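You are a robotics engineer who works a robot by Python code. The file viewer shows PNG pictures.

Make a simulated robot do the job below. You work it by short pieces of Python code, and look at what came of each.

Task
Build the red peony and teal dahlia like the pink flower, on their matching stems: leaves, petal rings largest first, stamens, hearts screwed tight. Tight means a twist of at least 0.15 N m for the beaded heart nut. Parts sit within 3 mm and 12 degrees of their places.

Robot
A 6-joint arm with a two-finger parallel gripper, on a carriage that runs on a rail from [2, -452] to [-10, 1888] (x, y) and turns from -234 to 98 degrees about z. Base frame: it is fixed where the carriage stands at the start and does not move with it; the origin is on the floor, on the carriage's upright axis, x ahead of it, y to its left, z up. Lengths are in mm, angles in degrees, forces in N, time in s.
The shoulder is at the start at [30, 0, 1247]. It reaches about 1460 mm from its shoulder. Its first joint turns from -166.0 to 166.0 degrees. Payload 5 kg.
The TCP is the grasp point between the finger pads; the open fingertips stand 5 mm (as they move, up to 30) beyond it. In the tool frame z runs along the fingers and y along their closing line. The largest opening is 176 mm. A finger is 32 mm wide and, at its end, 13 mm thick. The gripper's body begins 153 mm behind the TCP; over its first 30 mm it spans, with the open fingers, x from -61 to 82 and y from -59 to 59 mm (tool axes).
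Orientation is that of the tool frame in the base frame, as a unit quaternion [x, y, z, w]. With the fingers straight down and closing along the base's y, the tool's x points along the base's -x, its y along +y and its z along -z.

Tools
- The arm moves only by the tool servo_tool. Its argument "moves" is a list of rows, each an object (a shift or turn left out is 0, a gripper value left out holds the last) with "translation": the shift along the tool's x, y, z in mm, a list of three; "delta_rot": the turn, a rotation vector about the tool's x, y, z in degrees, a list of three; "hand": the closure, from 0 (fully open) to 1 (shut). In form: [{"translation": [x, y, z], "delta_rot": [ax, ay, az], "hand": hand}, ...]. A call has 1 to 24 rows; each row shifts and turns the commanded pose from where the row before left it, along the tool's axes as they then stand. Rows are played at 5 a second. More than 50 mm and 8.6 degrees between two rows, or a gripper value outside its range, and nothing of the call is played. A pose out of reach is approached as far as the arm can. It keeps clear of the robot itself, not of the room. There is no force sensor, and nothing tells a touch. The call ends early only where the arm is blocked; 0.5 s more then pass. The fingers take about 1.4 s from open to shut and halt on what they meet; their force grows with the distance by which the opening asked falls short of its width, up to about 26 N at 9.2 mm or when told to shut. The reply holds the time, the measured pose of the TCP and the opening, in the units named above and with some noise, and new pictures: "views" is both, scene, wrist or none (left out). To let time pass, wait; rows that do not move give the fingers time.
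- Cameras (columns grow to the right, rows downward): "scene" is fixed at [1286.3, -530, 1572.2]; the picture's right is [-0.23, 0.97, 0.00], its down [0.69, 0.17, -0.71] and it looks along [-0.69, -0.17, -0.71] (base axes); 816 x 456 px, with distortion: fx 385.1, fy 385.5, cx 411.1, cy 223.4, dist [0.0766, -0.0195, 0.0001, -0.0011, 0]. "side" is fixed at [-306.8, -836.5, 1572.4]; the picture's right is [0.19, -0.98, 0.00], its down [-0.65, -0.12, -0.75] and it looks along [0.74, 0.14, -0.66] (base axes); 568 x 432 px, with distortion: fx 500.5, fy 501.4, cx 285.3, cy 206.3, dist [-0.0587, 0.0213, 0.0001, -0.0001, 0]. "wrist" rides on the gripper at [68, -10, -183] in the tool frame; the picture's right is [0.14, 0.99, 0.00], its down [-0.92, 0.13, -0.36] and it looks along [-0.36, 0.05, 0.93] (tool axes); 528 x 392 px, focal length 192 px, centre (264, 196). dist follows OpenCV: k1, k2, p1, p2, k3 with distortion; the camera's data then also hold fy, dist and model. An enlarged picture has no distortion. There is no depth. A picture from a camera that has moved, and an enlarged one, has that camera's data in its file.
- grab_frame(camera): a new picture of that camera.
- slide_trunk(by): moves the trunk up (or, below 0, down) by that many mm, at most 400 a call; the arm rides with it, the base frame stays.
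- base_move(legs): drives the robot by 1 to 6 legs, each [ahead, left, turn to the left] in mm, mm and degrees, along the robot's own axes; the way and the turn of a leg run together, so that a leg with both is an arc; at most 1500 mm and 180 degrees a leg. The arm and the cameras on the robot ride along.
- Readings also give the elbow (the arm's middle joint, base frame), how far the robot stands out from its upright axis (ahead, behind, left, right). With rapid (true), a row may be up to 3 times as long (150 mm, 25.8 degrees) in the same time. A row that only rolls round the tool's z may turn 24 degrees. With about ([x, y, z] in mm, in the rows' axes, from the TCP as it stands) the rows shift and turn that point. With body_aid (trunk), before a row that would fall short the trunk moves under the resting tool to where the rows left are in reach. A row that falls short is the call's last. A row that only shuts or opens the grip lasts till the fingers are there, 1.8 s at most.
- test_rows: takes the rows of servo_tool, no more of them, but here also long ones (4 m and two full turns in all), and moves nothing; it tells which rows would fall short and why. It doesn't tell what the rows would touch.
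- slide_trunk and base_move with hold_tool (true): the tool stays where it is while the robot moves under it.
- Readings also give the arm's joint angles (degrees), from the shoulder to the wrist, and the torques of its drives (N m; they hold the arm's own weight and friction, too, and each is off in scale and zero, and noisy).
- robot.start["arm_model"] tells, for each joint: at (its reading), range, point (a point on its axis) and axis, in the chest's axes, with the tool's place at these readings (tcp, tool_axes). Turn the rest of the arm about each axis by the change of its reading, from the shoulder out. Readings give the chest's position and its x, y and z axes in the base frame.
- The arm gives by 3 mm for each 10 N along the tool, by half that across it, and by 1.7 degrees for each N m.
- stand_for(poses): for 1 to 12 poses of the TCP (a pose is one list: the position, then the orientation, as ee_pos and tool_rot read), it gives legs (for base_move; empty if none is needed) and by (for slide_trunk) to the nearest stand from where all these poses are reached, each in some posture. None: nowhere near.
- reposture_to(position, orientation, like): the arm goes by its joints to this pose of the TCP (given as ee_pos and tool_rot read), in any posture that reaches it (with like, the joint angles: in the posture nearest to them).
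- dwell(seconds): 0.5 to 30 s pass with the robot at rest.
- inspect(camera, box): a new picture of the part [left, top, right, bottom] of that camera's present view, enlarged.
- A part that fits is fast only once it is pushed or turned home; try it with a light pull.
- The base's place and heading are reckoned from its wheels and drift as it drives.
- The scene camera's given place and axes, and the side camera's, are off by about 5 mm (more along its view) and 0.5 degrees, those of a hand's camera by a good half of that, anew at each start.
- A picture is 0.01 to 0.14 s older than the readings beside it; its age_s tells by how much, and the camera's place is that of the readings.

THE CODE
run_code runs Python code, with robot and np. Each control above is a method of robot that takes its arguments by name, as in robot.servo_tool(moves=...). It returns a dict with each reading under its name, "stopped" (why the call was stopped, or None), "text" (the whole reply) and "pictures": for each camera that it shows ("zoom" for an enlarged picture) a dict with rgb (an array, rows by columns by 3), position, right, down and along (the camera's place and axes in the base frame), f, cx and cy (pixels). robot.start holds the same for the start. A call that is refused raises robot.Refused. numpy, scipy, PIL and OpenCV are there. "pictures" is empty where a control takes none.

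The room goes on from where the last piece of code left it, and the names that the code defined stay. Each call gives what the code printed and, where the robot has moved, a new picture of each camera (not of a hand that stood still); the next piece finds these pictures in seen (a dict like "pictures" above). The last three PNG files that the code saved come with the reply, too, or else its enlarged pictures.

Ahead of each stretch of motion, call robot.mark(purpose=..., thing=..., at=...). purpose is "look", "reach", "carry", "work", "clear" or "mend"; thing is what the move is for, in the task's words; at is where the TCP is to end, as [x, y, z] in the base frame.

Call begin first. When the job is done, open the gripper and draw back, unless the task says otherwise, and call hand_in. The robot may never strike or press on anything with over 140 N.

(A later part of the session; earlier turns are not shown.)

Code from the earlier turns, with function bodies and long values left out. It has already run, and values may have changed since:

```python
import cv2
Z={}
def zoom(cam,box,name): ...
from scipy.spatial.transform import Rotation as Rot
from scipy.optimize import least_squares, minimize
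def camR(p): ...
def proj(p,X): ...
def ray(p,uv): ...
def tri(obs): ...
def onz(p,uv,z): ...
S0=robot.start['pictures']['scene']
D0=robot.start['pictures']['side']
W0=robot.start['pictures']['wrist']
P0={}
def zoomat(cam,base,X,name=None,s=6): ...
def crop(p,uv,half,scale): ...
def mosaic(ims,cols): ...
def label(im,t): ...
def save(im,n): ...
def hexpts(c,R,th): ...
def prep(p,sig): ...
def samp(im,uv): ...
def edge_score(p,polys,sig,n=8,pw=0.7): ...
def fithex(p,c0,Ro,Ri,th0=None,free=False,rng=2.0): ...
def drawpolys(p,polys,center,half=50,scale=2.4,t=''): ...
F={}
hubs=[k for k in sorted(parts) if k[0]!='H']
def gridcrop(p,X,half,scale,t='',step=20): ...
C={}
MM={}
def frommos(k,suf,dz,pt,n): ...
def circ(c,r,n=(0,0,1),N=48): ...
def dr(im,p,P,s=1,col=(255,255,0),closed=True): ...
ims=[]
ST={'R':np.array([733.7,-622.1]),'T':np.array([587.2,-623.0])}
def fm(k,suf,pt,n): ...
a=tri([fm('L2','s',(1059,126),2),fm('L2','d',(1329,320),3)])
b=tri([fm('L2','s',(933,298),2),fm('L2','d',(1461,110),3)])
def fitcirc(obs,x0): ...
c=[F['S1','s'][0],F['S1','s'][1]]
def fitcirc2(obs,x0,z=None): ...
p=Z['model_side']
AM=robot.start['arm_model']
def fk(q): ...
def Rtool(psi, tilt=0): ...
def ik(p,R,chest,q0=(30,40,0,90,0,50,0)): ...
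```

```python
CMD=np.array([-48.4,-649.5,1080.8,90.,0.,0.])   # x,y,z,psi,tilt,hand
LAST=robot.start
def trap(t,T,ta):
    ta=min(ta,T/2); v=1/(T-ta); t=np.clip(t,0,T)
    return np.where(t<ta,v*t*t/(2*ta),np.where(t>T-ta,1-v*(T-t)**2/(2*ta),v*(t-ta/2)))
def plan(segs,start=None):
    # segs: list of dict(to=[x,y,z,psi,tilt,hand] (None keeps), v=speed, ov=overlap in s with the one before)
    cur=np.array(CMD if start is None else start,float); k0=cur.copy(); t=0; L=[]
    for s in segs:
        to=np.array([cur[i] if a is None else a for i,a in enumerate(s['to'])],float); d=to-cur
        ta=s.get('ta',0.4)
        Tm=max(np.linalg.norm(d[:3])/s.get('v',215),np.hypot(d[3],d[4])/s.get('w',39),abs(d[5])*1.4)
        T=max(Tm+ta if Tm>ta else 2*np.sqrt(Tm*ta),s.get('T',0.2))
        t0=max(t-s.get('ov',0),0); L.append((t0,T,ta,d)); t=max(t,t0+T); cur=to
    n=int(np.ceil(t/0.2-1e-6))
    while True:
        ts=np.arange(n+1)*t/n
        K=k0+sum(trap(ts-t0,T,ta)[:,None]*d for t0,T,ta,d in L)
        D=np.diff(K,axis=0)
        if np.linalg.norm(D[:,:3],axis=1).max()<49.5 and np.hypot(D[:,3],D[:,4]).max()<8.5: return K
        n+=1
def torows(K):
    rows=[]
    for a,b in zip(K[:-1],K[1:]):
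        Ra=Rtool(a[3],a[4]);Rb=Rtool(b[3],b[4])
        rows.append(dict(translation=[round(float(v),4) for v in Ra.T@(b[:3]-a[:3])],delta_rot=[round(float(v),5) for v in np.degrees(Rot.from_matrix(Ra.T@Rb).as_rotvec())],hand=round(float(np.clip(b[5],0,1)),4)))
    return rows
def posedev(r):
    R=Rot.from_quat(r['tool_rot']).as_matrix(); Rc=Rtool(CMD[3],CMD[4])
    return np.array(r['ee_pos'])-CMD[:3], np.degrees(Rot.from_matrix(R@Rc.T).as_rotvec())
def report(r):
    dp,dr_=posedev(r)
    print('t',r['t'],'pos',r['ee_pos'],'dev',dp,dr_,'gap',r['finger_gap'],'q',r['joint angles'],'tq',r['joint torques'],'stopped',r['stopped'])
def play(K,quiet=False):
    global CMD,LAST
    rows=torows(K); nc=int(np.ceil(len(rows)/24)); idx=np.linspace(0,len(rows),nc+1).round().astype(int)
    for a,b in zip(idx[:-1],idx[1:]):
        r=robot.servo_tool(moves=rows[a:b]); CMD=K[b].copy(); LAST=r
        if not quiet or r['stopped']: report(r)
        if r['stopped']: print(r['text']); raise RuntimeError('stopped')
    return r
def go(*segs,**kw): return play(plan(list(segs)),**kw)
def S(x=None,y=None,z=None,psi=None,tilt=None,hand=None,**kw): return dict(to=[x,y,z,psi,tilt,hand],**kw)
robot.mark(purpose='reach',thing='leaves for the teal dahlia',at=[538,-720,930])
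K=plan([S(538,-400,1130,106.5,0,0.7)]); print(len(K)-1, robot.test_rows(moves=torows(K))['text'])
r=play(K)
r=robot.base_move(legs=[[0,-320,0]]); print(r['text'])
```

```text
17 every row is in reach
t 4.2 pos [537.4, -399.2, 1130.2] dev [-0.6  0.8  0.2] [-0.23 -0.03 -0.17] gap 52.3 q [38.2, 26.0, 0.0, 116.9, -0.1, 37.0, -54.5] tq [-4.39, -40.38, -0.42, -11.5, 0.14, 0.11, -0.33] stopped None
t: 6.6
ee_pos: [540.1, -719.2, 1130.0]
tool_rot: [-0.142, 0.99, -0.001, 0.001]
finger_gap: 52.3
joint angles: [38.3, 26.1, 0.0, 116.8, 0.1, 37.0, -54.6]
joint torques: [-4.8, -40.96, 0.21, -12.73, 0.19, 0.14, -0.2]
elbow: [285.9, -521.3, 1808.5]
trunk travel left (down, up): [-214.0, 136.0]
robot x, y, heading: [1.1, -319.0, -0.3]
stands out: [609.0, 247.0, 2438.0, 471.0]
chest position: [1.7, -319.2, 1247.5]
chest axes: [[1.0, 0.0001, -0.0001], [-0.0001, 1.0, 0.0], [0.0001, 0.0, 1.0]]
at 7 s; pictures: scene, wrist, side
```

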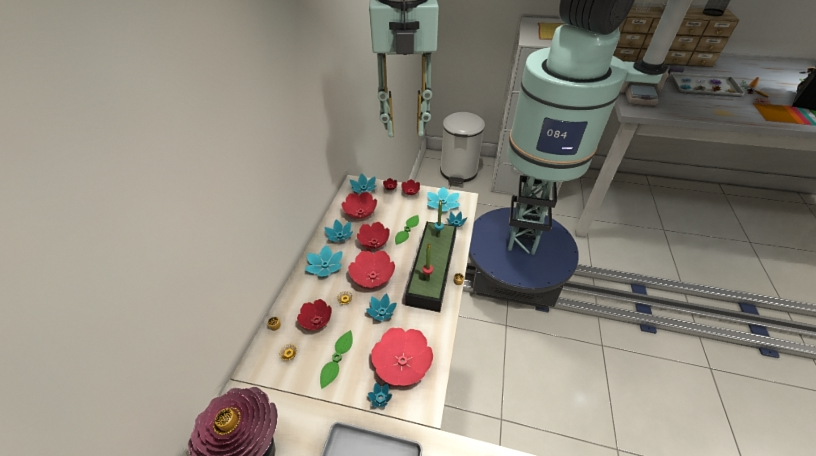

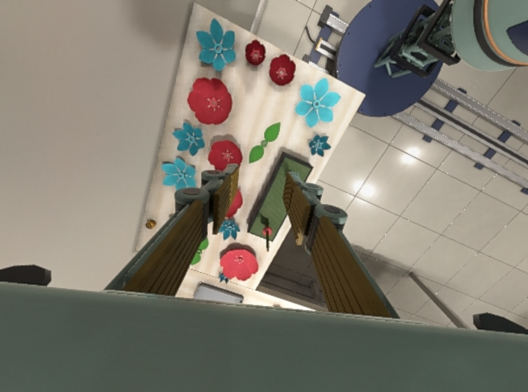

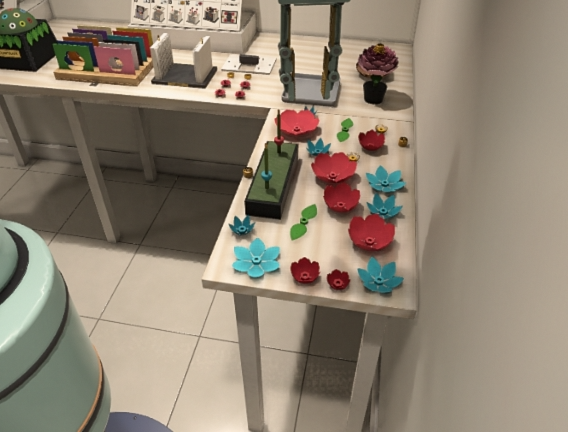

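```python
g=robot.grab_frame(camera='wrist'); print(g.keys()); print(g['text'])
for i in range(5):
    g=robot.grab_frame(camera='wrist'); p=g['pictures']['wrist']; print(p['position'],np.array(p['right'])*100,np.array(p['along'])*100,p['f'])
t=robot.test_rows(moves=[{}]); print(t.keys(), t['text'])
zoom('scene',[345,70,481,146],'g_s'); zoom('side',[265,40,359,112],'g_d'); zoom('wrist',[200,130,330,228],'g_w')
```

```text
dict_keys(['stopped', 'text', 'taken', 'pictures'])
taken
[ 476.4 -748.9 1312.9] [-41.02  91.2   -0.08] [ 33.08  14.79 -93.21] 192.3
[ 476.4 -748.9 1312.9] [-41.02  91.2   -0.08] [ 33.08  14.79 -93.21] 192.3
[ 476.4 -748.9 1312.9] [-41.02  91.2   -0.08] [ 33.08  14.79 -93.21] 192.3
[ 476.4 -748.9 1312.9] [-41.02  91.2   -0.08] [ 33.08  14.79 -93.21] 192.3
[ 476.4 -748.9 1312.9] [-41.02  91.2   -0.08] [ 33.08  14.79 -93.21] 192.3
dict_keys(['stopped', 'text', 'every row is in reach', 'pictures']) every row is in reach
g_s 6.03 times; it has an f, cx and cy of its own (453, 816, 3) 2323.8 396.3 915.3
g_d 5.95 times; it has an f, cx and cy of its own (434, 568, 3) 2976.3 123.7 994.7
g_w 4.00 times; it has an f, cx and cy of its own (392, 528, 3) 769.4 260.0 264.0
at 7 s; pictures: scene, wrist, side, g_s.png, g_d.png, g_w.png
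```

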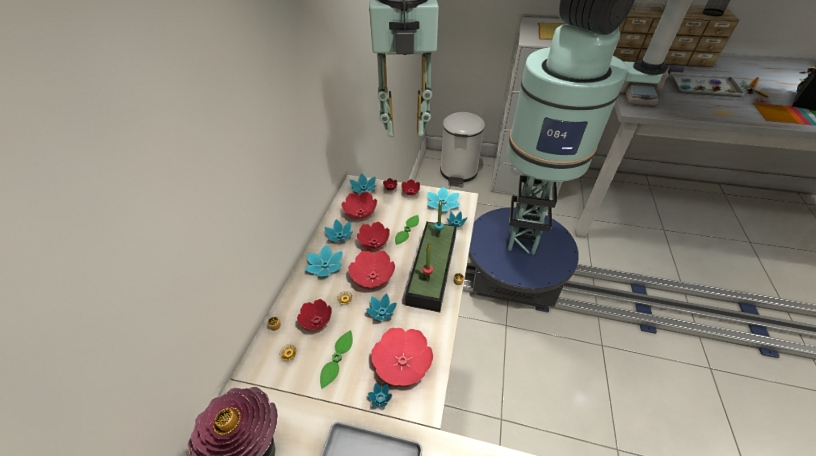

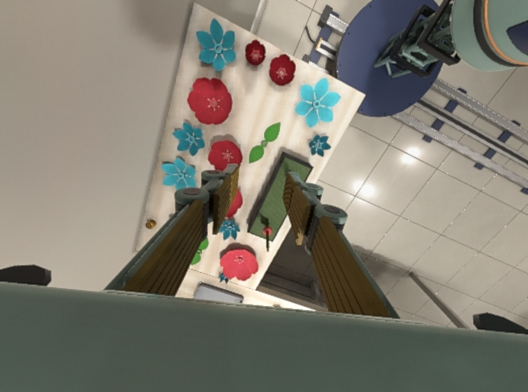

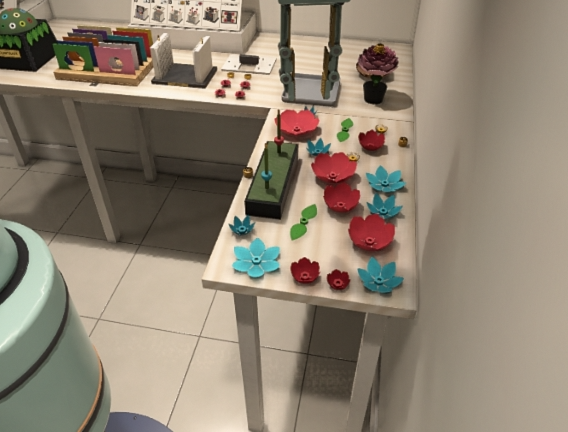

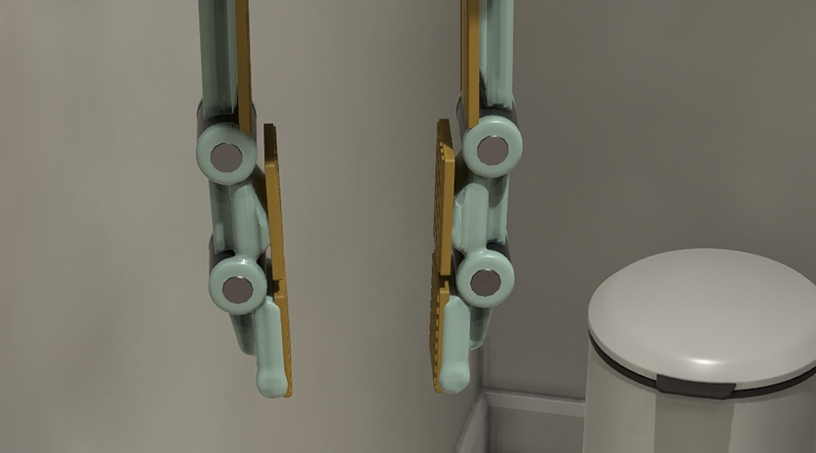

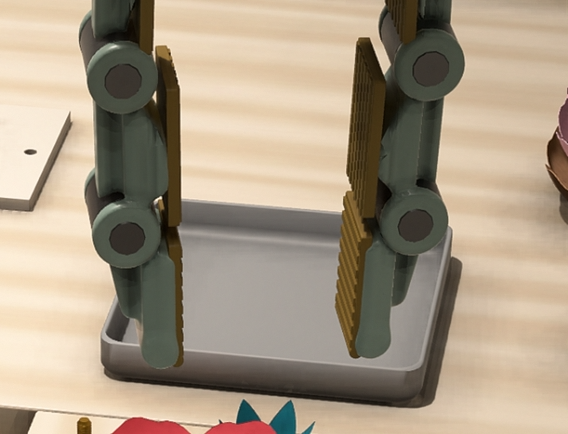

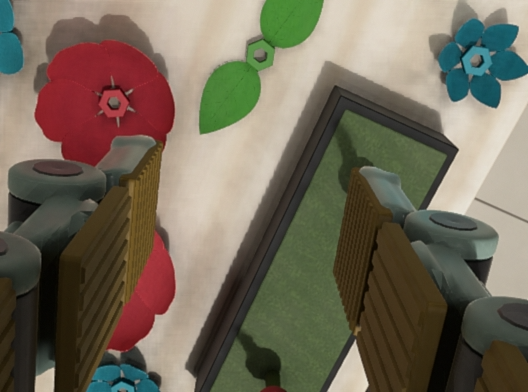

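```python
def fit2d(p,polys,center,rng=12,sigs=(2.0,1.0),n=8,closed=True,scale=False):
    # shift projected outlines in the picture; returns the pixel of 'center' and score
    A=[];N=[]; t=np.linspace(0.15,0.85,n)[None,:,None]
    for P in polys:
        uv=proj(p,P); a=uv; b=np.roll(uv,-1,0); d=b-a; nn=np.stack([-d[:,1],d[:,0]],-1); nn/=np.linalg.norm(nn,axis=1)[:,None]
        A.append((a[:,None]+t*d[:,None]).reshape(-1,2)); N.append(np.repeat(nn,n,0))
    A=np.concatenate(A);N=np.concatenate(N); c=proj(p,center)
    def sc(D,sig,s=1.0):
        im=prep(p,sig); B=(c+(A-c)*s)[None]+D[:,None]
        g=(samp(im,B+0.7*N)-samp(im,B-0.7*N)).reshape(len(D),-1,n,3).mean(2)
        return (np.linalg.norm(g,axis=2)**0.7).mean(1)
    gr=np.arange(-rng,rng+.1,1.5); D=np.stack(np.meshgrid(gr,gr),-1).reshape(-1,2)
    s=sc(D,sigs[0]); x=D[s.argmax()]
    if scale: x=np.r_[x,1.0]
    for sig in sigs:
        o=minimize(lambda x:-sc(x[None,:2],sig,x[2] if scale else 1.0)[0],x,method='Nelder-Mead',options=dict(initial_simplex=np.vstack([x,x+np.diag([.7,.7,.03][:len(x)])]),xatol=.01,fatol=1e-5)); x=o.x
    return c+x[:2],-o.fun,x
def normuv(p,uv): return np.array([(uv[0]-p['cx'])/p['f'],(uv[1]-p['cy'])/p['f']])
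def showfit(p,polys,center,uv,half=40,scale=2.5,t=''):
    im,M=crop(p,uv,half,scale); im=np.ascontiguousarray((255*(im/255.)**0.8).astype(np.uint8)); sh=uv-proj(p,center)
    for P in polys:
        q=(proj(p,P)+sh)@M[:,:2].T+M[:,2]
        for a in q: cv2.circle(im,tuple(np.round(a*16).astype(int)),16,(255,255,255),-1,cv2.LINE_AA,4)
    return label(im,t)
TH={k:np.mean([(F[k,s][2]-F[k,'s'][2]+30)%60-30+F[k,'s'][2] for s in 'sd' if (k,s) in F])%60 for k in hubs}
OBS=[]   # (camera, view id, point name, normalised uv, sigma px/f)
for k in hubs:
    for suf,cam in (('s','scene'),('d','side')):
        if (k,suf) in F:
            p=Z[k+'_'+suf]; OBS.append((cam,None,k,normuv(p,proj(p,[F[k,suf][0],F[k,suf][1],782])),0.4/p['f']))
for nm,k,dz,pts in [('tipR','tipR',-20,((187,63),0,(594,18),1)),('tipT','tipT',-20,((1006,46),2,(1365,62),3)),('colR','colR',10,((189,630),4,(590,662),5)),('colT','colT',10,((982,641),6,(1391,677),7))]:
    p,uv=frommos(k,'s',dz,pts[0],pts[1]); OBS.append(('scene',None,nm,normuv(p,uv),0.8/p['f']))
    p,uv=frommos(k,'d',dz,pts[2],pts[3]); OBS.append(('side',None,nm,normuv(p,uv),0.8/p['f']))
VIEWS=[]
def newview():
    VIEWS.append(dict(cmd=CMD.copy(),pos=np.array(LAST['ee_pos']),R=Rot.from_quat(LAST['tool_rot']).as_matrix(),gap=LAST['finger_gap'],q=LAST['joint angles'])); return len(VIEWS)-1
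CMD[1]-=320; LAST=r
v=newview(); Wb=robot.grab_frame(camera='wrist')['pictures']['wrist']
ims=[]
for k in ['T3','R7','R6','T1','R3','T4','R4','T2','L2','T6','R1','T5']:
    p=zoomat('wrist',Wb,C[k]); polys=[hexpts(C[k],10.4,TH[k]),hexpts(C[k],4.8,TH[k])]
    uv,s,x=fit2d(p,polys,C[k],rng=24); print(k,x,round(s,2),onz(p,uv,C[k][2])-C[k]); ims.append(showfit(p,polys,C[k],uv,t=k))
    if k!='T5': OBS.append(('wrist',v,k,normuv(p,uv),0.6/p['f']))
save(mosaic(ims,6),'wfit')
# knuckle discs
Rt=VIEWS[v]['R']; pt=VIEWS[v]['pos']
def onplane(p,uv,o0,n):
    o,d=ray(p,uv); return o+d*((o0-o)@n)/(d@n)
for nm,sg,pts in [('g_s',-1,[(237,289),(485,283),(226,158),(493,150),(291,397),(438,392)]),('g_d',1,[(127,237),(416,224),(123,80),(431,68),(181,367),(356,358)]),('g_w',1,[(58,168),(454,220),(163,143),(352,168)])]:
    for uv in pts: print(nm,uv,Rt.T@(onplane(Z[nm],uv,pt+Rt[:,0]*16*sg,Rt[:,0])-pt))
```

```text
T3 [  1.53 -19.97] 0.72 [-6.25 -1.61  0.  ]
R7 [ 25.01 -22.6 ] 0.79 [-10.69   5.88   0.  ]
R6 [ -4.11 -24.58] 0.86 [-6.88 -5.23  0.  ]
T1 [ -8.39 -22.93] 1.07 [-6.12 -7.57  0.  ]
R3 [ -7.39 -20.67] 0.77 [-6.23 -5.43  0.  ]
T4 [  3.   -24.15] 0.96 [-10.66  -1.8    0.  ]
R4 [ -6.11 -26.9 ] 1.72 [-10.34  -6.83   0.  ]
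T2 [ -9.49 -24.43] 2.07 [-9.85 -7.34  0.  ]
L2 [ -2.72 -27.46] 1.47 [-10.37  -6.05   0.  ]
T6 [  1.15 -26.85] 1.88 [-10.4   -5.47   0.  ]
R1 [ -4.51 -15.69] 2.46 [-9.21 -6.44  0.  ]
T5 [ -5.17 -18.35] 2.28 [-9.33 -6.43  0.  ]
g_s (237, 289) [-16.   -48.54 -10.01]
g_s (485, 283) [-16.   41.  -10.1]
g_s (226, 158) [-16.   -50.01 -60.31]
g_s (493, 150) [-16.    42.28 -61.16]
g_s (291, 397) [-16.   -30.46  35.43]
g_s (438, 392) [-16.    24.65  34.85]
g_d (127, 237) [ 16.    44.62 -17.75]
g_d (416, 224) [ 16.   -44.46 -17.54]
g_d (123, 80) [ 16.    45.73 -67.96]
g_d (431, 68) [ 16.   -45.76 -67.53]
g_d (181, 367) [16.   27.58 27.72]
g_d (356, 358) [ 16.   -28.12  27.65]
g_w (58, 168) [ 16.   -53.99   3.91]
g_w (454, 220) [16.   46.79  4.64]
g_w (163, 143) [ 16.   -32.76  46.28]
g_w (352, 168) [16.   25.16 47.2 ]
at 7 s; pictures: wfit.png
```

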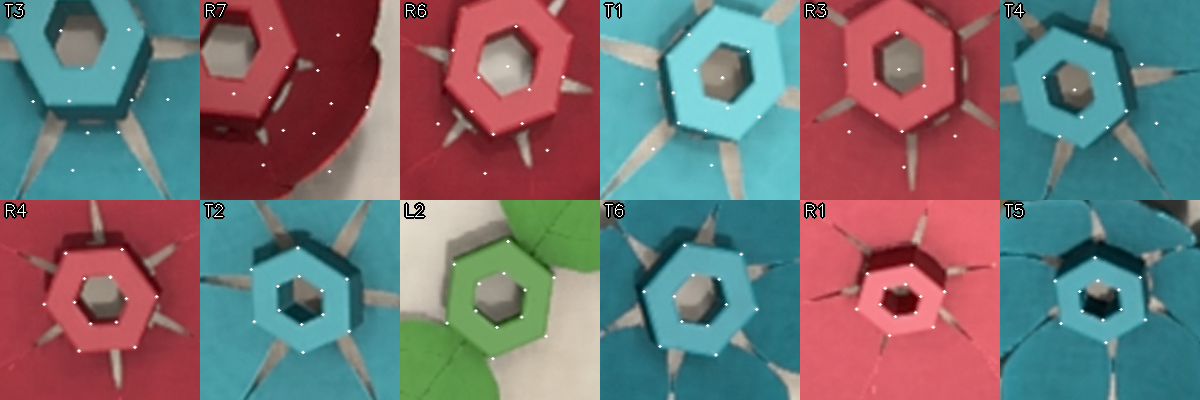

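```python
OBS=[o for o in OBS if o[0]!='wrist']
ims=[]
for k in ['T3','R7','R6','T1','R3','T4','R4','T2','L2','T6','R1','T5']:
    c=C[k]+[-10.5,-6.5,0]
    p=zoomat('wrist',Wb,c); polys=[hexpts(c,10.4,TH[k]),hexpts(c,4.8,TH[k])]
    uv,s,x=fit2d(p,polys,c,rng=9); print(k,x,round(s,2),onz(p,uv,C[k][2])-C[k]); ims.append(showfit(p,polys,c,uv,t=k))
    OBS.append(('wrist',v,k,normuv(p,uv),0.6/p['f']))
save(mosaic(ims,6),'wfit')
GOBS=[]  # (camera, view, joint(0 distal,1 middle), sx, sy, normalised uv, sigma)
def fitdisc(p,uv0,R,pos,sx,rad):
    X=onplane(p,uv0,pos+R[:,0]*18*sx,R[:,0]); polys=[circ(X,rad,R[:,0],N=16)]
    uv,s,x=fit2d(p,polys,X,rng=3,sigs=(1.2,0.8),n=2,scale=True); return uv,s,x,polys,X
ims=[]
for cam,nm,sx,pts in [('scene','g_s',-1,[((237,289),0,-1),((485,283),0,1),((226,158),1,-1),((493,150),1,1)]),('side','g_d',1,[((127,237),0,1),((416,224),0,-1),((123,80),1,1),((431,68),1,-1)]),('wrist','g_w',1,[((58,168),0,-1),((454,220),0,1)])]:
    for uv0,j,sy in pts:
        p=Z[nm]; uv,s,x,polys,X=fitdisc(p,uv0,Rt,pt,sx,5.4); print(cam,uv,round(s,2),x); ims.append(showfit(p,polys,X,uv,t=cam))
        GOBS.append((cam,v,j,sx,sy,normuv(p,uv),0.6/p['f']))
save(mosaic(ims,5),'dfit')
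```

```text
T3 [-1.42 -8.82] 1.74 [-12.88  -7.93   0.  ]
R7 [ 1.44 -7.77] 1.78 [-13.  -7.  -0.]
R6 [ 2.29 -4.88] 1.63 [-12.31  -6.42  -0.  ]
T1 [ 3.11 -1.48] 2.19 [-11.46  -5.62   0.  ]
R3 [-1.4  -3.48] 1.65 [-11.46  -7.46   0.  ]
T4 [-2.19 -1.  ] 2.02 [-10.48  -7.51   0.  ]
R4 [-0.84 -0.1 ] 1.75 [-10.34  -6.88   0.  ]
T2 [-2.03  0.47] 2.15 [-9.85 -7.31  0.  ]
L2 [0.85 0.59] 1.51 [-10.38  -6.07   0.  ]
T6 [1.95 1.1 ] 1.85 [-10.39  -5.48   0.  ]
R1 [-0.71  1.76] 2.48 [-9.2  -6.44  0.  ]
T5 [-0.66  1.84] 2.3 [-9.29 -6.45  0.  ]
scene [237.1  289.64] 1.98 [-0.04  0.56  1.03]
scene [485.11 282.44] 2.3 [-0.   -0.63  1.03]
scene [226. 157.] 1.74 [-0.15 -1.1   1.04]
scene [492.26 149.98] 1.8 [-0.86 -0.12  1.04]
side [126.69 237.95] 1.76 [-0.29  0.87  1.03]
side [414.99 225.  ] 1.58 [-0.98  0.92  1.03]
side [122.54  80.83] 1.36 [-0.43  0.72  1.03]
side [430.19  68.5 ] 1.39 [-0.77  0.38  1.04]
wrist [ 57.71 166.72] 1.3 [-0.26 -1.32  1.05]
wrist [453.04 219.24] 1.61 [-0.9 -0.8  1.1]
at 7 s; pictures: wfit.png, dfit.png
```

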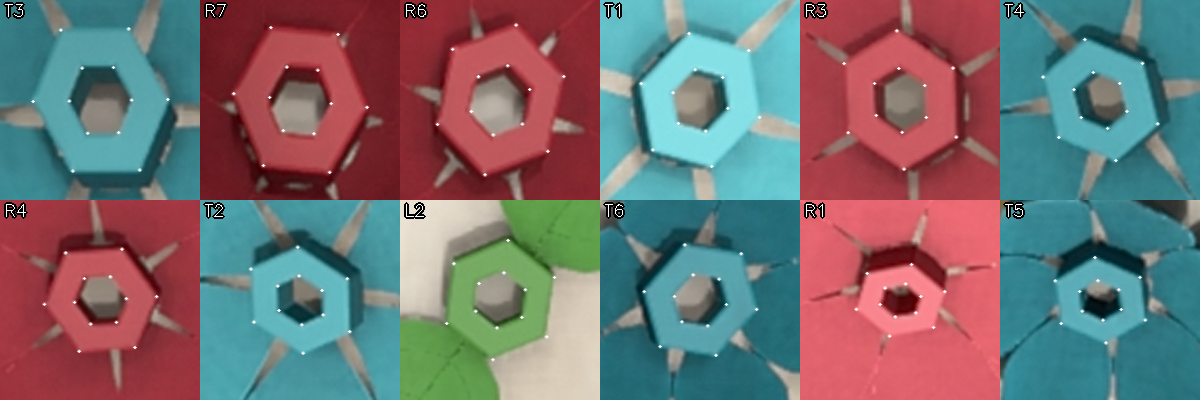

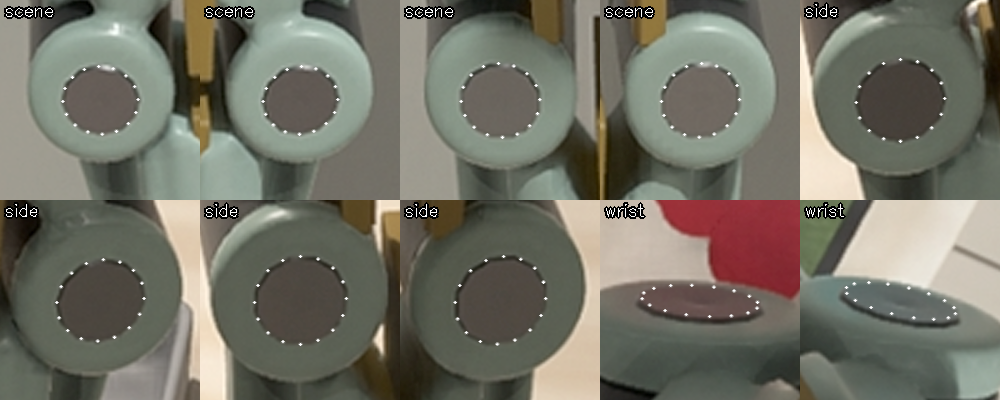

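```python
robot.mark(purpose='reach',thing='leaves for the teal dahlia',at=[538,-720,930])
r=robot.slide_trunk(by=-200); print(r['text']); CMD[2]-=200; LAST=r
def discpos(j,sx,sy,gap,g=None):
    xk,dy0,dy1,zk,dz,L,w0=(GP if g is None else g)
    z=zk+np.sqrt(L*L-((gap-w0)/2)**2)-L
    return np.array([sx*xk,sy*(gap/2+(dy0,dy1)[j]),z-dz*j])
GP=np.array([18.5,18.5,19.5,-13.5,50.3,90,52.])
def collect(v,keys,off=None,cams=('scene','side','wrist'),rng=9,drng=3):
    V=VIEWS[v]; Wb=robot.grab_frame(camera='wrist')['pictures']['wrist']; ims=[]; out=[]; gout=[]
    for k in keys:
        c=PT[k]; p=fixcam(zoomat('wrist',fixcam(Wb,'wrist',v),c),'wrist',v); polys=[hexpts(c,10.4,TH[k]),hexpts(c,4.8,TH[k])]
        uv,s,x=fit2d(p,polys,c,rng=rng); ims.append(showfit(p,polys,c,uv,half=50,scale=2,t='%s %.1f %.1f %.1f'%(k,x[0],x[1],s)))
        out.append(('wrist',v,k,normuv(p,uv),0.6/p['f']))
    R,pos=viewpose(v)
    for cam,base,sx in (('scene',S0,-1),('side',D0,1)):
        if cam not in cams: continue
        if (np.array(base['position'])-pos)@R[:,0]*sx<0: sx=-sx
        p=fixcam(zoomat(cam,fixcam(base,cam),pos+R@[sx*18,0,-35]),cam)
        for j in (0,1):
            for sy in (-1,1):
                X=pos+R@discpos(j,sx,sy,V['gap']); polys=[circ(X,5.55,R[:,0],N=16)]
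                uv,s,x=fit2d(p,polys,X,rng=drng,sigs=(1.5,0.8),n=2); ims.append(showfit(p,polys,X,uv,t='%s %.1f %.1f %.1f'%(cam[:2],x[0],x[1],s)))
                gout.append((cam,v,j,sx,sy,normuv(p,uv),0.6/p['f']))
    if ims: save(mosaic(ims,6),'col')
    return out,gout
# nominal wrist camera in the tool frame (from the start)
R0=Rot.from_quat(robot.start['tool_rot']).as_matrix()
Rv=VIEWS[0]['R']; WN_R=camR(Wb)@Rv; WN_t=Rv.T@(np.array(Wb['position'])-VIEWS[0]['pos']); 
u,_,vt=np.linalg.svd(WN_R); WN_R=u@vt; print(WN_R,WN_t, camR(W0)@R0, R0.T@(np.array(W0['position'])-robot.start['ee_pos']))
def orth(M): u,_,vt=np.linalg.svd(M); return u@vt
NOM={'scene':(orth(camR(S0)),np.array(S0['position'])),'side':(orth(camR(D0)),np.array(D0['position'])),'wrist':(WN_R,WN_t)}
CAL={k:np.zeros(6) for k in NOM}; VP={}
def rv(a): return Rot.from_rotvec(np.radians(a)).as_matrix()
def viewpose(v,vp=None):
    d=(VP.get(v,np.zeros(6)) if vp is None else vp); V=VIEWS[v]
    return rv(d[3:])@V['R'],V['pos']+d[:3]
def campose(cam,cal=None,pose=None):
    d=CAL[cam] if cal is None else cal; R,t=NOM[cam]; R=rv(d[3:])@R; t=t+d[:3]
    if cam=='wrist': Rt,pt=pose; return R@Rt.T,pt+Rt@t
    return R,t
def fixcam(p,cam,v=None,pose=None):
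    q={k:p[k] for k in p if k in ('rgb','f','fy','cx','cy','dist')}
    R,t=campose(cam,pose=(viewpose(v) if v is not None else pose))
    q.update(position=t,right=R[0],down=R[1],along=R[2]); return q
PT={k:C[k].copy() for k in hubs}
PT.update(tipR=np.array([733.7,-622.3,950.9]),tipT=np.array([587.2,-623.1,950.4]),colR=np.array([733.9,-621.9,866.5]),colT=np.array([587,-622.8,866.6]))
def bundle(verbose=True):
    global GP
    names=sorted(PT); nv=len(VIEWS); cams=['scene','side','wrist']
    x0=np.r_[np.concatenate([CAL[c] for c in cams]),np.concatenate([VP.get(i,np.zeros(6)) for i in range(nv)]),np.concatenate([PT[k] for k in names]),GP,np.mean([PT[k][2] for k in hubs]),np.zeros(4)]
    def unpack(x):
        cal={c:x[6*i:6*i+6] for i,c in enumerate(cams)}; vp=x[18:18+6*nv].reshape(-1,6); n=18+6*nv
        pts=dict(zip(names,x[n:n+3*len(names)].reshape(-1,3))); n+=3*len(names)
        return cal,vp,pts,x[n:n+7],x[n+7],x[n+8:n+12]
    def res(x,parts_=False):
        cal,vp,pts,g,zh,bo=unpack(x); poses=[viewpose(i,vp[i]) for i in range(nv)]
        cp={('scene',None):campose('scene',cal['scene']),('side',None):campose('side',cal['side'])}
        for i in range(nv): cp['wrist',i]=campose('wrist',cal['wrist'],poses[i])
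        r1=[];r2=[];r3=[]
        for cam,vv,k,uv,sg in OBS:
            R,t=cp[cam,vv]; q=R@(pts[k]-t); r1+=list((q[:2]/q[2]-uv)/sg)
        for cam,vv,j,sx,sy,uv,sg in GOBS:
            R,t=cp[cam,vv if cam=='wrist' else None]; X=poses[vv][1]+poses[vv][0]@discpos(j,sx,sy,VIEWS[vv]['gap'],g); q=R@(X-t); r2+=list((q[:2]/q[2]-uv)/(sg*(3 if cam=='wrist' else 1)))
        for c in cams[:2]: r3+=list(cal[c]/[7,7,7,.6,.6,.6])
        r3+=list(cal['wrist']/[3,3,3,.35,.35,.35])
        for i in range(nv): r3+=list(vp[i]/[.5,.5,.5,.15,.15,.15])
        r3+=[(pts[k][2]-zh)/0.1 for k in hubs]
        r3+=list((pts['tipR']-pts['colR'])[:2]/0.2)+list((pts['tipT']-pts['colT'])[:2]/0.2)+[(pts['tipR'][2]-pts['tipT'][2])/.1,(pts['colR'][2]-pts['colT'][2])/.1]
        r3+=list((g-[18.5,18.5,19.5,-13.5,50.3,90,52.])/[3,2,2,5,2,15,10])+list(bo)
        if parts_: return np.array(r1),np.array(r2),np.array(r3)
        return np.r_[r1,r2,r3]
    o=least_squares(res,x0,loss='soft_l1',f_scale=2.0)
    cal,vp,pts,g,zh,bo=unpack(o.x); CAL.update({c:cal[c].copy() for c in cams}); PT.update({k:pts[k].copy() for k in names}); GP=g.copy()
    for i in range(nv): VP[i]=vp[i].copy()
    sd=np.sqrt(np.diag(np.linalg.inv(o.jac.T@o.jac))); scal,svp,spts,sg_,szh,_=unpack(sd)
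    if verbose:
        a,b,c=res(o.x,True); print('rms',np.sqrt(np.mean(a**2)).round(2),np.sqrt(np.mean(b**2)).round(2),'max',abs(a).max().round(1),abs(b).max().round(1))
        for c in cams: print(c,cal[c],'+-',scal[c])
        print('views',vp[-4:]); print('grip',g,'+-',sg_,'hub z',round(zh,2),round(szh,2))
        for k in ['tipR','tipT','colR','colT','L1','L2']: print(k,pts[k],spts[k])
bundle()
v=newview(); o1,g1=collect(v,['T3','R7','R6','T1','R3','T4','T6','L2'],rng=15,drng=8)
```

```text
t: 9.6
ee_pos: [538.6, -721.2, 930.3]
tool_rot: [-0.142, 0.99, -0.002, 0.0]
finger_gap: 52.3
joint angles: [38.3, 26.2, 0.0, 116.9, 0.0, 36.8, -54.5]
joint torques: [-5.57, -39.32, -1.35, -11.14, 0.27, 0.32, -0.43]
elbow: [287.9, -525.0, 1613.3]
trunk travel left (down, up): [-14.0, 336.0]
robot x, y, heading: [1.3, -319.9, 0.1]
stands out: [609.0, 247.0, 2439.0, 471.0]
chest position: [0.7, -319.8, 1050.0]
chest axes: [[1.0, 0.0001, -0.0001], [-0.0001, 1.0, 0.0], [0.0001, 0.0, 1.0]]
[[ 0.14  0.99 -0.  ]
 [-0.92  0.13 -0.36]
 [-0.36  0.05  0.93]] [  69.17  -11.01 -182.99] [[ 0.14  0.99 -0.  ]
 [-0.92  0.13 -0.36]
 [-0.36  0.05  0.93]] [  68.8  -10.7 -182.2]
rms 0.25 0.19 max 0.8 0.4
scene [-1.57  4.08 -1.43 -0.38  0.11 -0.26] +- [4.33 2.49 2.85 0.05 0.12 0.12]
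side [-3.65 -1.82 -0.67 -0.05  0.03  0.07] +- [4.88 2.62 2.8  0.04 0.13 0.11]
wrist [-3.59  4.79  0.74  0.21  0.07  0.09] +- [0.88 0.48 2.36 0.14 0.1  0.13]
views [[ 0.03 -0.01  0.01  0.05 -0.01 -0.03]]
grip [ 18.07  18.34  19.59 -16.75  50.33  90.    51.99] +- [ 0.77  0.27  0.28  2.61  0.33 15.   10.  ] hub z 786.3 3.96
tipR [ 728.33 -622.21  952.37] [1.28 0.96 3.25]
tipT [ 581.26 -623.21  952.37] [0.74 0.79 3.25]
colR [ 728.34 -622.18  868.6 ] [1.28 0.96 3.6 ]
colT [ 581.23 -623.19  868.62] [0.74 0.79 3.6 ]
L1 [ 940.45 -774.95  786.31] [2.38 1.34 3.96]
L2 [ 531.84 -720.33  786.31] [0.63 0.56 3.96]
at 10 s; pictures: scene, wrist, side, col.png
```

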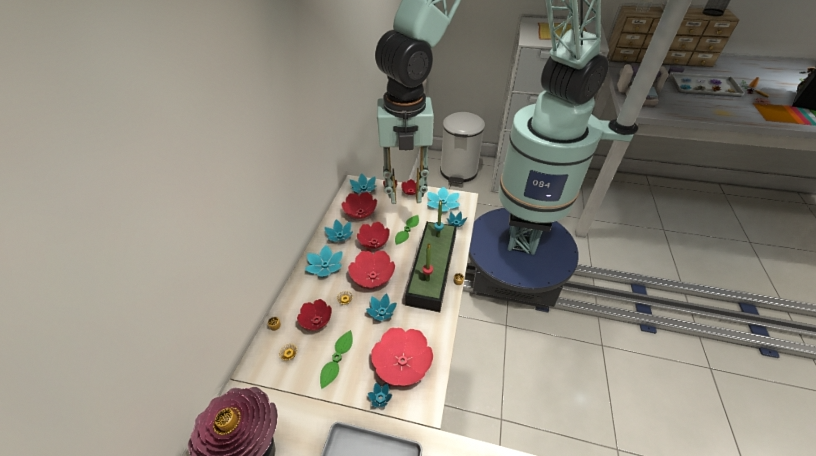

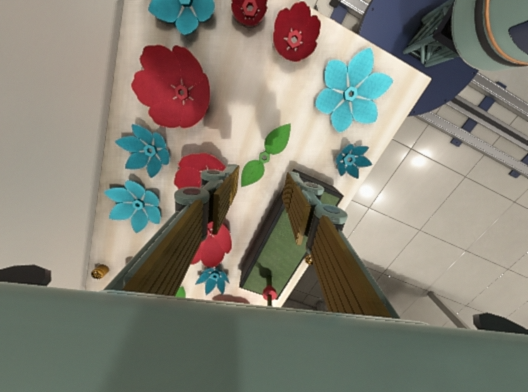

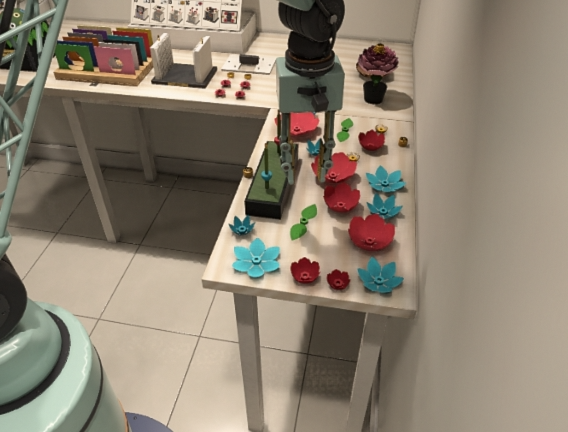

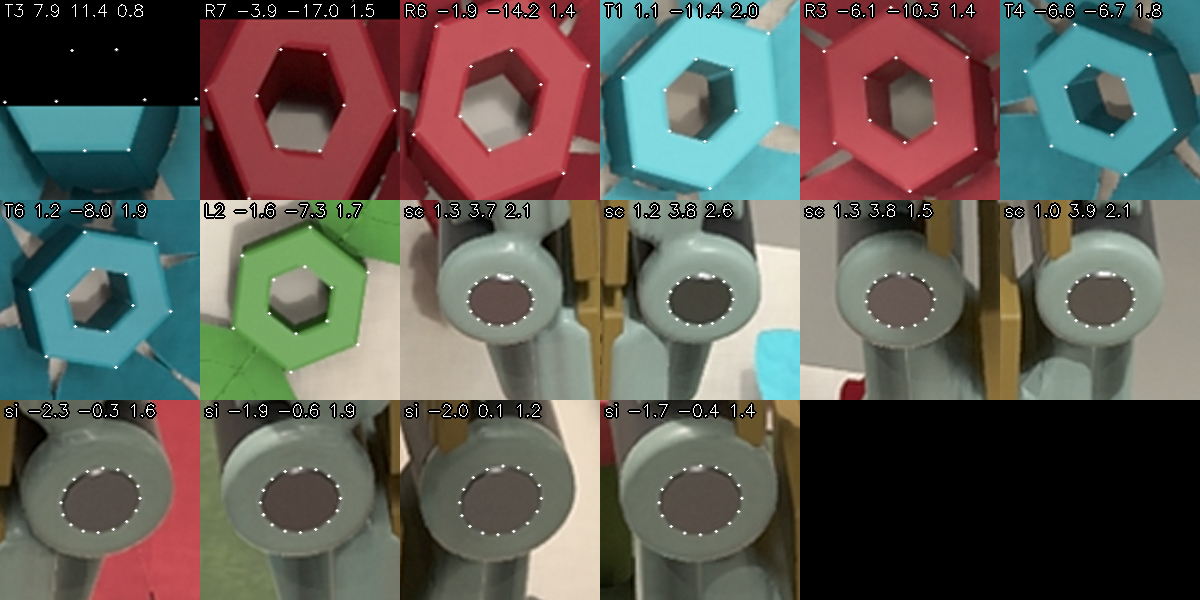

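```python
OBS+=o1[1:]; GOBS+=g1
def picpose(p):
    R=orth(camR(p)).T@WN_R; return R,np.array(p['position'])-R@np.array([68.4,-10.3,-182.8])
VIEWS[0]['pic']=picpose(Wb); VIEWS[1]['pic']=picpose(robot.grab_frame(camera='wrist')['pictures']['wrist'])
for V in VIEWS:
    Rc=Rtool(*V['cmd'][3:5]); print('read',V['pos']-V['cmd'][:3],np.degrees(Rot.from_matrix(V['R']@Rc.T).as_rotvec()),'pic',V['pic'][1]-V['cmd'][:3],np.degrees(Rot.from_matrix(V['pic'][0]@Rc.T).as_rotvec()))
bundle()
R,pos=viewpose(1); Wb1=fixcam(robot.grab_frame(camera='wrist')['pictures']['wrist'],'wrist',1)
def padpoly(sy,gap,ext,th=0): return np.array([[16,sy*(gap/2+th),ext],[-16,sy*(gap/2+th),ext],[-16,sy*(gap/2+th),ext-35],[16,sy*(gap/2+th),ext-35]])
ims=[]
for cam,base in (('scene',fixcam(S0,'scene')),('side',fixcam(D0,'side')),('wrist',Wb1)):
    for sy in (-1,1):
        X=pos+R@[0,sy*26,20]; p=fixcam(zoomat(cam,base,X),cam,1 if cam=='wrist' else None)
        h=60 if cam!='wrist' else 100
        im,M=crop(p,proj(p,X),h,250/h); im=np.ascontiguousarray((255*(im/255.)**0.6).astype(np.uint8))
        for q in proj(p,pos+padpoly(sy,52.3,30)[:2]@R.T)@M[:,:2].T+M[:,2]: cv2.circle(im,tuple(np.round(q).astype(int)),2,(0,255,255),-1)
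        ims.append(im)
save(mosaic(ims,3),'pads')
```

```text
read [2.1 0.8 0. ] [-0.1  -0.13 -0.17] pic [ 1.56 -0.1   0.19] [-0.1  -0.13 -0.17]
read [ 0.6 -1.2  0.3] [-0.23 -0.03 -0.17] pic [ 1.59 -0.66  1.07] [-0.17 -0.23 -0.19]
rms 0.25 0.22 max 0.8 0.6
scene [-5.23  3.28 -1.83 -0.36  0.14 -0.23] +- [2.45 1.89 2.62 0.04 0.1  0.1 ]
side [-1.08 -2.01 -1.02 -0.04  0.04  0.09] +- [2.69 2.06 2.61 0.03 0.1  0.09]
wrist [-4.16  4.78  0.76  0.23  0.06  0.08] +- [0.65 0.41 2.36 0.11 0.08 0.1 ]
views [[-0.65 -0.47  0.16  0.    0.04 -0.01]
 [ 0.7   0.46 -0.14  0.1  -0.05 -0.04]]
grip [ 17.6   18.19  19.44 -17.32  50.17  90.    51.99] +- [ 0.54  0.15  0.16  2.45  0.19 15.   10.  ] hub z 788.41 2.79
tipR [ 726.89 -622.92  953.94] [0.85 0.7  2.56]
tipT [ 580.39 -623.97  953.94] [0.63 0.55 2.56]
colR [ 726.91 -622.89  870.44] [0.85 0.7  2.67]
colT [ 580.37 -623.95  870.47] [0.63 0.56 2.67]
L1 [ 938.35 -775.03  788.42] [1.36 1.04 2.79]
L2 [ 531.25 -720.77  788.42] [0.53 0.45 2.79]
at 10 s; pictures: pads.png
```

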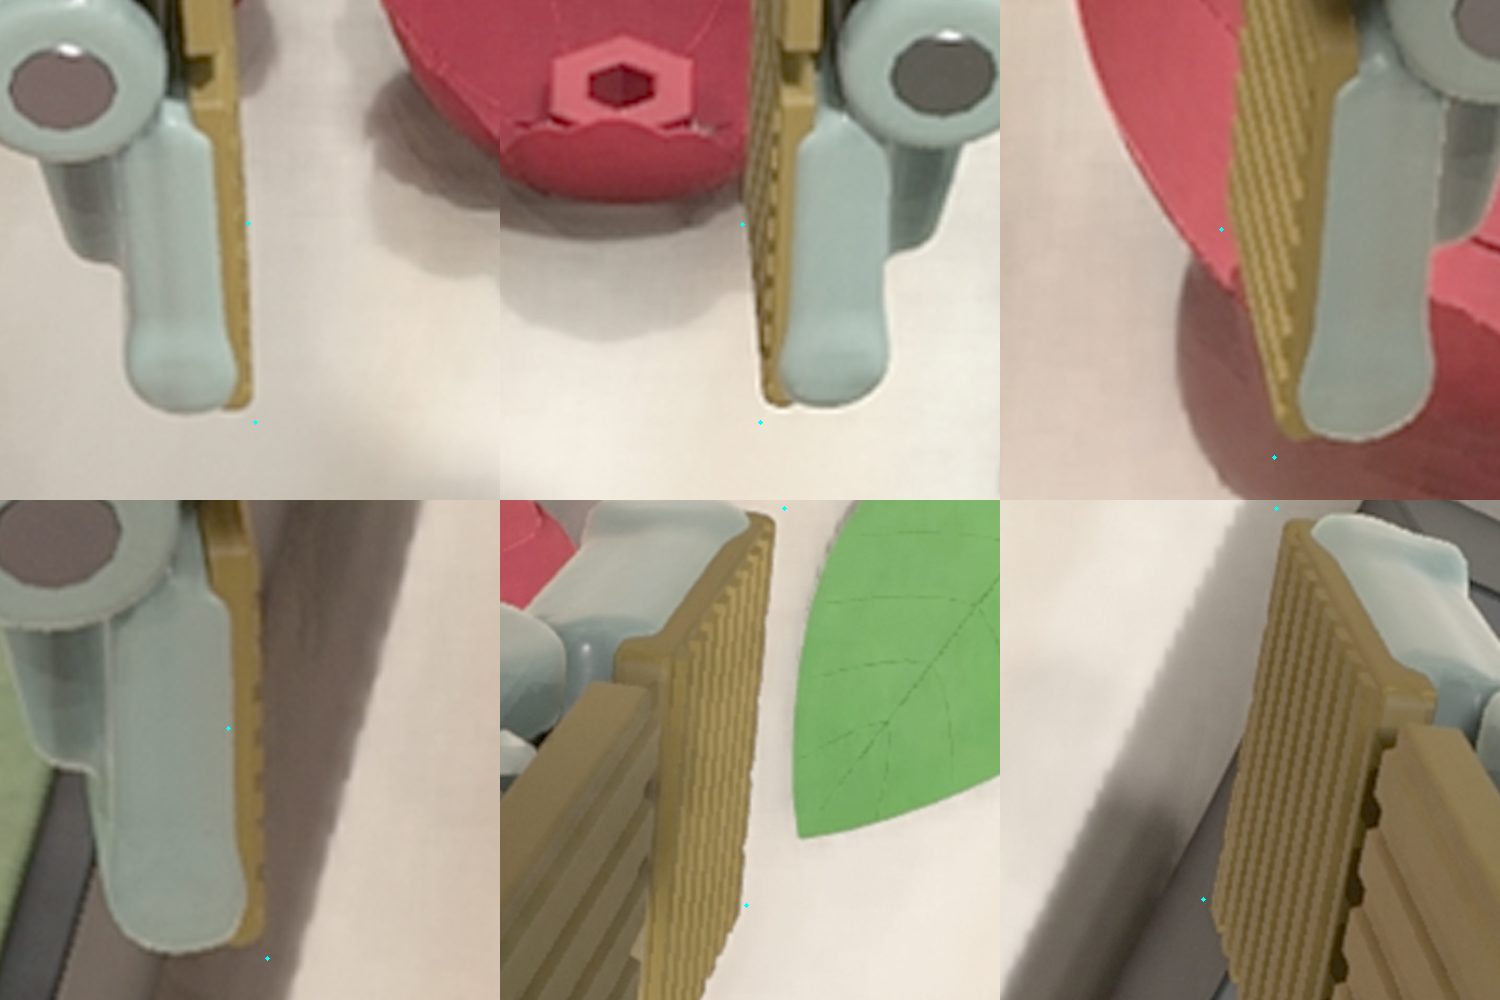

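```python
import inspect as _i
# fix the height gauge: fingertips reach 30 mm past the TCP at most
def bundle(verbose=True):
    global GP,ZH
    names=sorted(PT); nv=len(VIEWS); cams=['scene','side','wrist']
    x0=np.r_[np.concatenate([CAL[c] for c in cams]),np.concatenate([VP.get(i,np.zeros(6)) for i in range(nv)]),np.concatenate([PT[k] for k in names]),GP,np.mean([PT[k][2] for k in hubs])]
    def unpack(x):
        cal={c:x[6*i:6*i+6] for i,c in enumerate(cams)}; vp=x[18:18+6*nv].reshape(-1,6); n=18+6*nv
        pts=dict(zip(names,x[n:n+3*len(names)].reshape(-1,3))); n+=3*len(names)
        return cal,vp,pts,x[n:n+7],x[n+7]
    def res(x,parts_=False):
        cal,vp,pts,g,zh=unpack(x); poses=[viewpose(i,vp[i]) for i in range(nv)]
        cp={('scene',None):campose('scene',cal['scene']),('side',None):campose('side',cal['side'])}
        Rw,tw=NOM['wrist']; Rw=rv(cal['wrist'][3:])@Rw; tw=tw+cal['wrist'][:3]
        for i in range(nv): cp['wrist',i]=(Rw@poses[i][0].T,poses[i][1]+poses[i][0]@tw)
        r1=[];r2=[];r3=[]
        for cam,vv,k,uv,sg in OBS:
            R,t=cp[cam,vv]; q=R@(pts[k]-t); r1+=list((q[:2]/q[2]-uv)/sg)
        for cam,vv,j,sx,sy,uv,sg in GOBS:
            R,t=cp[cam,vv if cam=='wrist' else None]; X=poses[vv][1]+poses[vv][0]@discpos(j,sx,sy,VIEWS[vv]['gap'],g); q=R@(X-t); r2+=list((q[:2]/q[2]-uv)/(sg*(3 if cam=='wrist' else 1)))
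        for c in cams[:2]: r3+=list(cal[c]/[7,7,7,.6,.6,.6])
        r3+=list(cal['wrist']/[3,3,3,.35,.35,.35])
        for i in range(nv): r3+=list(vp[i]/[.7,.7,.7,.15,.15,.15])
        r3+=[(pts[k][2]-zh)/0.1 for k in hubs]
        r3+=list((pts['tipR']-pts['colR'])[:2]/0.2)+list((pts['tipT']-pts['colT'])[:2]/0.2)+[(pts['tipR'][2]-pts['tipT'][2])/.1,(pts['colR'][2]-pts['colT'][2])/.1]
        r3+=list((g-[18.5,18.5,19.5,-15.3,50.3,90,52.])/[3,2,2,.3,2,10,5])
        if parts_: return np.array(r1),np.array(r2),np.array(r3)
        return np.r_[r1,r2,r3]
    o=least_squares(res,x0,loss='soft_l1',f_scale=2.0,max_nfev=12)
    cal,vp,pts,g,zh=unpack(o.x); CAL.update({c:cal[c].copy() for c in cams}); PT.update({k:pts[k].copy() for k in names}); GP=g.copy(); ZH=zh
    for i in range(nv): VP[i]=vp[i].copy()
    sd=np.sqrt(np.diag(np.linalg.inv(o.jac.T@o.jac))); scal,svp,spts,sg_,szh=unpack(sd)
    if verbose:
        a,b,c=res(o.x,True); print('rms',np.sqrt(np.mean(a**2)).round(2),np.sqrt(np.mean(b**2)).round(2),'max',abs(a).max().round(1),abs(b).max().round(1))
        for c in cams: print(c,cal[c],'+-',scal[c])
        for i in range(max(0,nv-6),nv):
            V=VIEWS[i]; Rc=Rtool(*V['cmd'][3:5]); R,p=viewpose(i); f=lambda R,p:np.r_[p-V['cmd'][:3],np.degrees(Rot.from_matrix(R@Rc.T).as_rotvec())]
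            print('view',i,'fit-cmd',f(R,p),'read-cmd',f(V['R'],V['pos']),'pic-cmd',f(*V['pic']))
        print('grip',g,'+-',sg_,'hub z',round(zh,2),round(szh,2))
        for k in ['tipR','tipT','colR']: print(k,pts[k],spts[k])
def newview():
    VIEWS.append(dict(cmd=CMD.copy(),pos=np.array(LAST['ee_pos']),R=Rot.from_quat(LAST['tool_rot']).as_matrix(),gap=LAST['finger_gap'],q=LAST['joint angles'],pic=picpose(robot.grab_frame(camera='wrist')['pictures']['wrist']))); return len(VIEWS)-1
bundle(); print(PT['L2'],TH['L2'])
def H(gap): return 1-(gap+0.5)/176
def ext(gap): return 45.3+discpos(0,1,1,gap)[2]
c=PT['L2']-[1.2,-0.3,0]
robot.mark(purpose='reach',thing='leaves for the teal dahlia',at=[c[0],c[1],ZH+23.6])
r=go(S(c[0],c[1],None,hand=H(29)),S(z=ZH+24.2,ov=0.5,v=120))
v=newview(); o1,g1=collect(v,['L2','T6','T1','R3'],rng=12,drng=6)
```

```text
rms 0.25 0.22 max 0.8 0.5
scene [-3.98  3.56 -2.86 -0.36  0.13 -0.23] +- [2.85 1.96 2.06 0.04 0.1  0.1 ]
side [-2.4  -2.2  -2.2  -0.04  0.04  0.09] +- [3.16 2.1  2.03 0.03 0.1  0.09]
wrist [-4.08  4.77  2.45  0.23  0.06  0.08] +- [0.66 0.41 0.76 0.11 0.08 0.1 ]
view 0 fit-cmd [ 1.44  0.32  0.34 -0.09 -0.09 -0.18] read-cmd [ 2.1   0.8   0.   -0.1  -0.13 -0.17] pic-cmd [ 1.56 -0.1   0.19 -0.1  -0.13 -0.17]
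view 1 fit-cmd [ 1.34 -0.73  0.01 -0.13 -0.08 -0.21] read-cmd [ 0.6  -1.2   0.3  -0.23 -0.03 -0.17] pic-cmd [ 1.59 -0.66  1.07 -0.17 -0.23 -0.19]
grip [ 17.59  18.26  19.51 -15.33  50.25  90.    51.99] +- [ 0.54  0.18  0.18  0.3   0.22 10.    5.  ] hub z 786.05 1.22
tipR [ 727.23 -622.76  951.86] [0.99 0.8  0.83]
tipT [ 580.5  -623.81  951.85] [0.72 0.68 0.82]
colR [ 727.25 -622.73  868.23] [0.99 0.8  1.02]
[ 531.29 -720.76  786.07] 16.783053470398688
t 11.6 pos [529.9, -720.0, 812.1] dev [-0.19  0.46  1.85] [-0.1  -0.13 -0.17] gap 29.2 q [38.8, 34.8, 0.0, 121.5, 0.1, 23.7, -55.1] tq [-3.28, -40.46, -1.15, -6.32, 0.14, 0.21, -0.12] stopped None
at 12 s; pictures: scene, wrist, side, col.png
```

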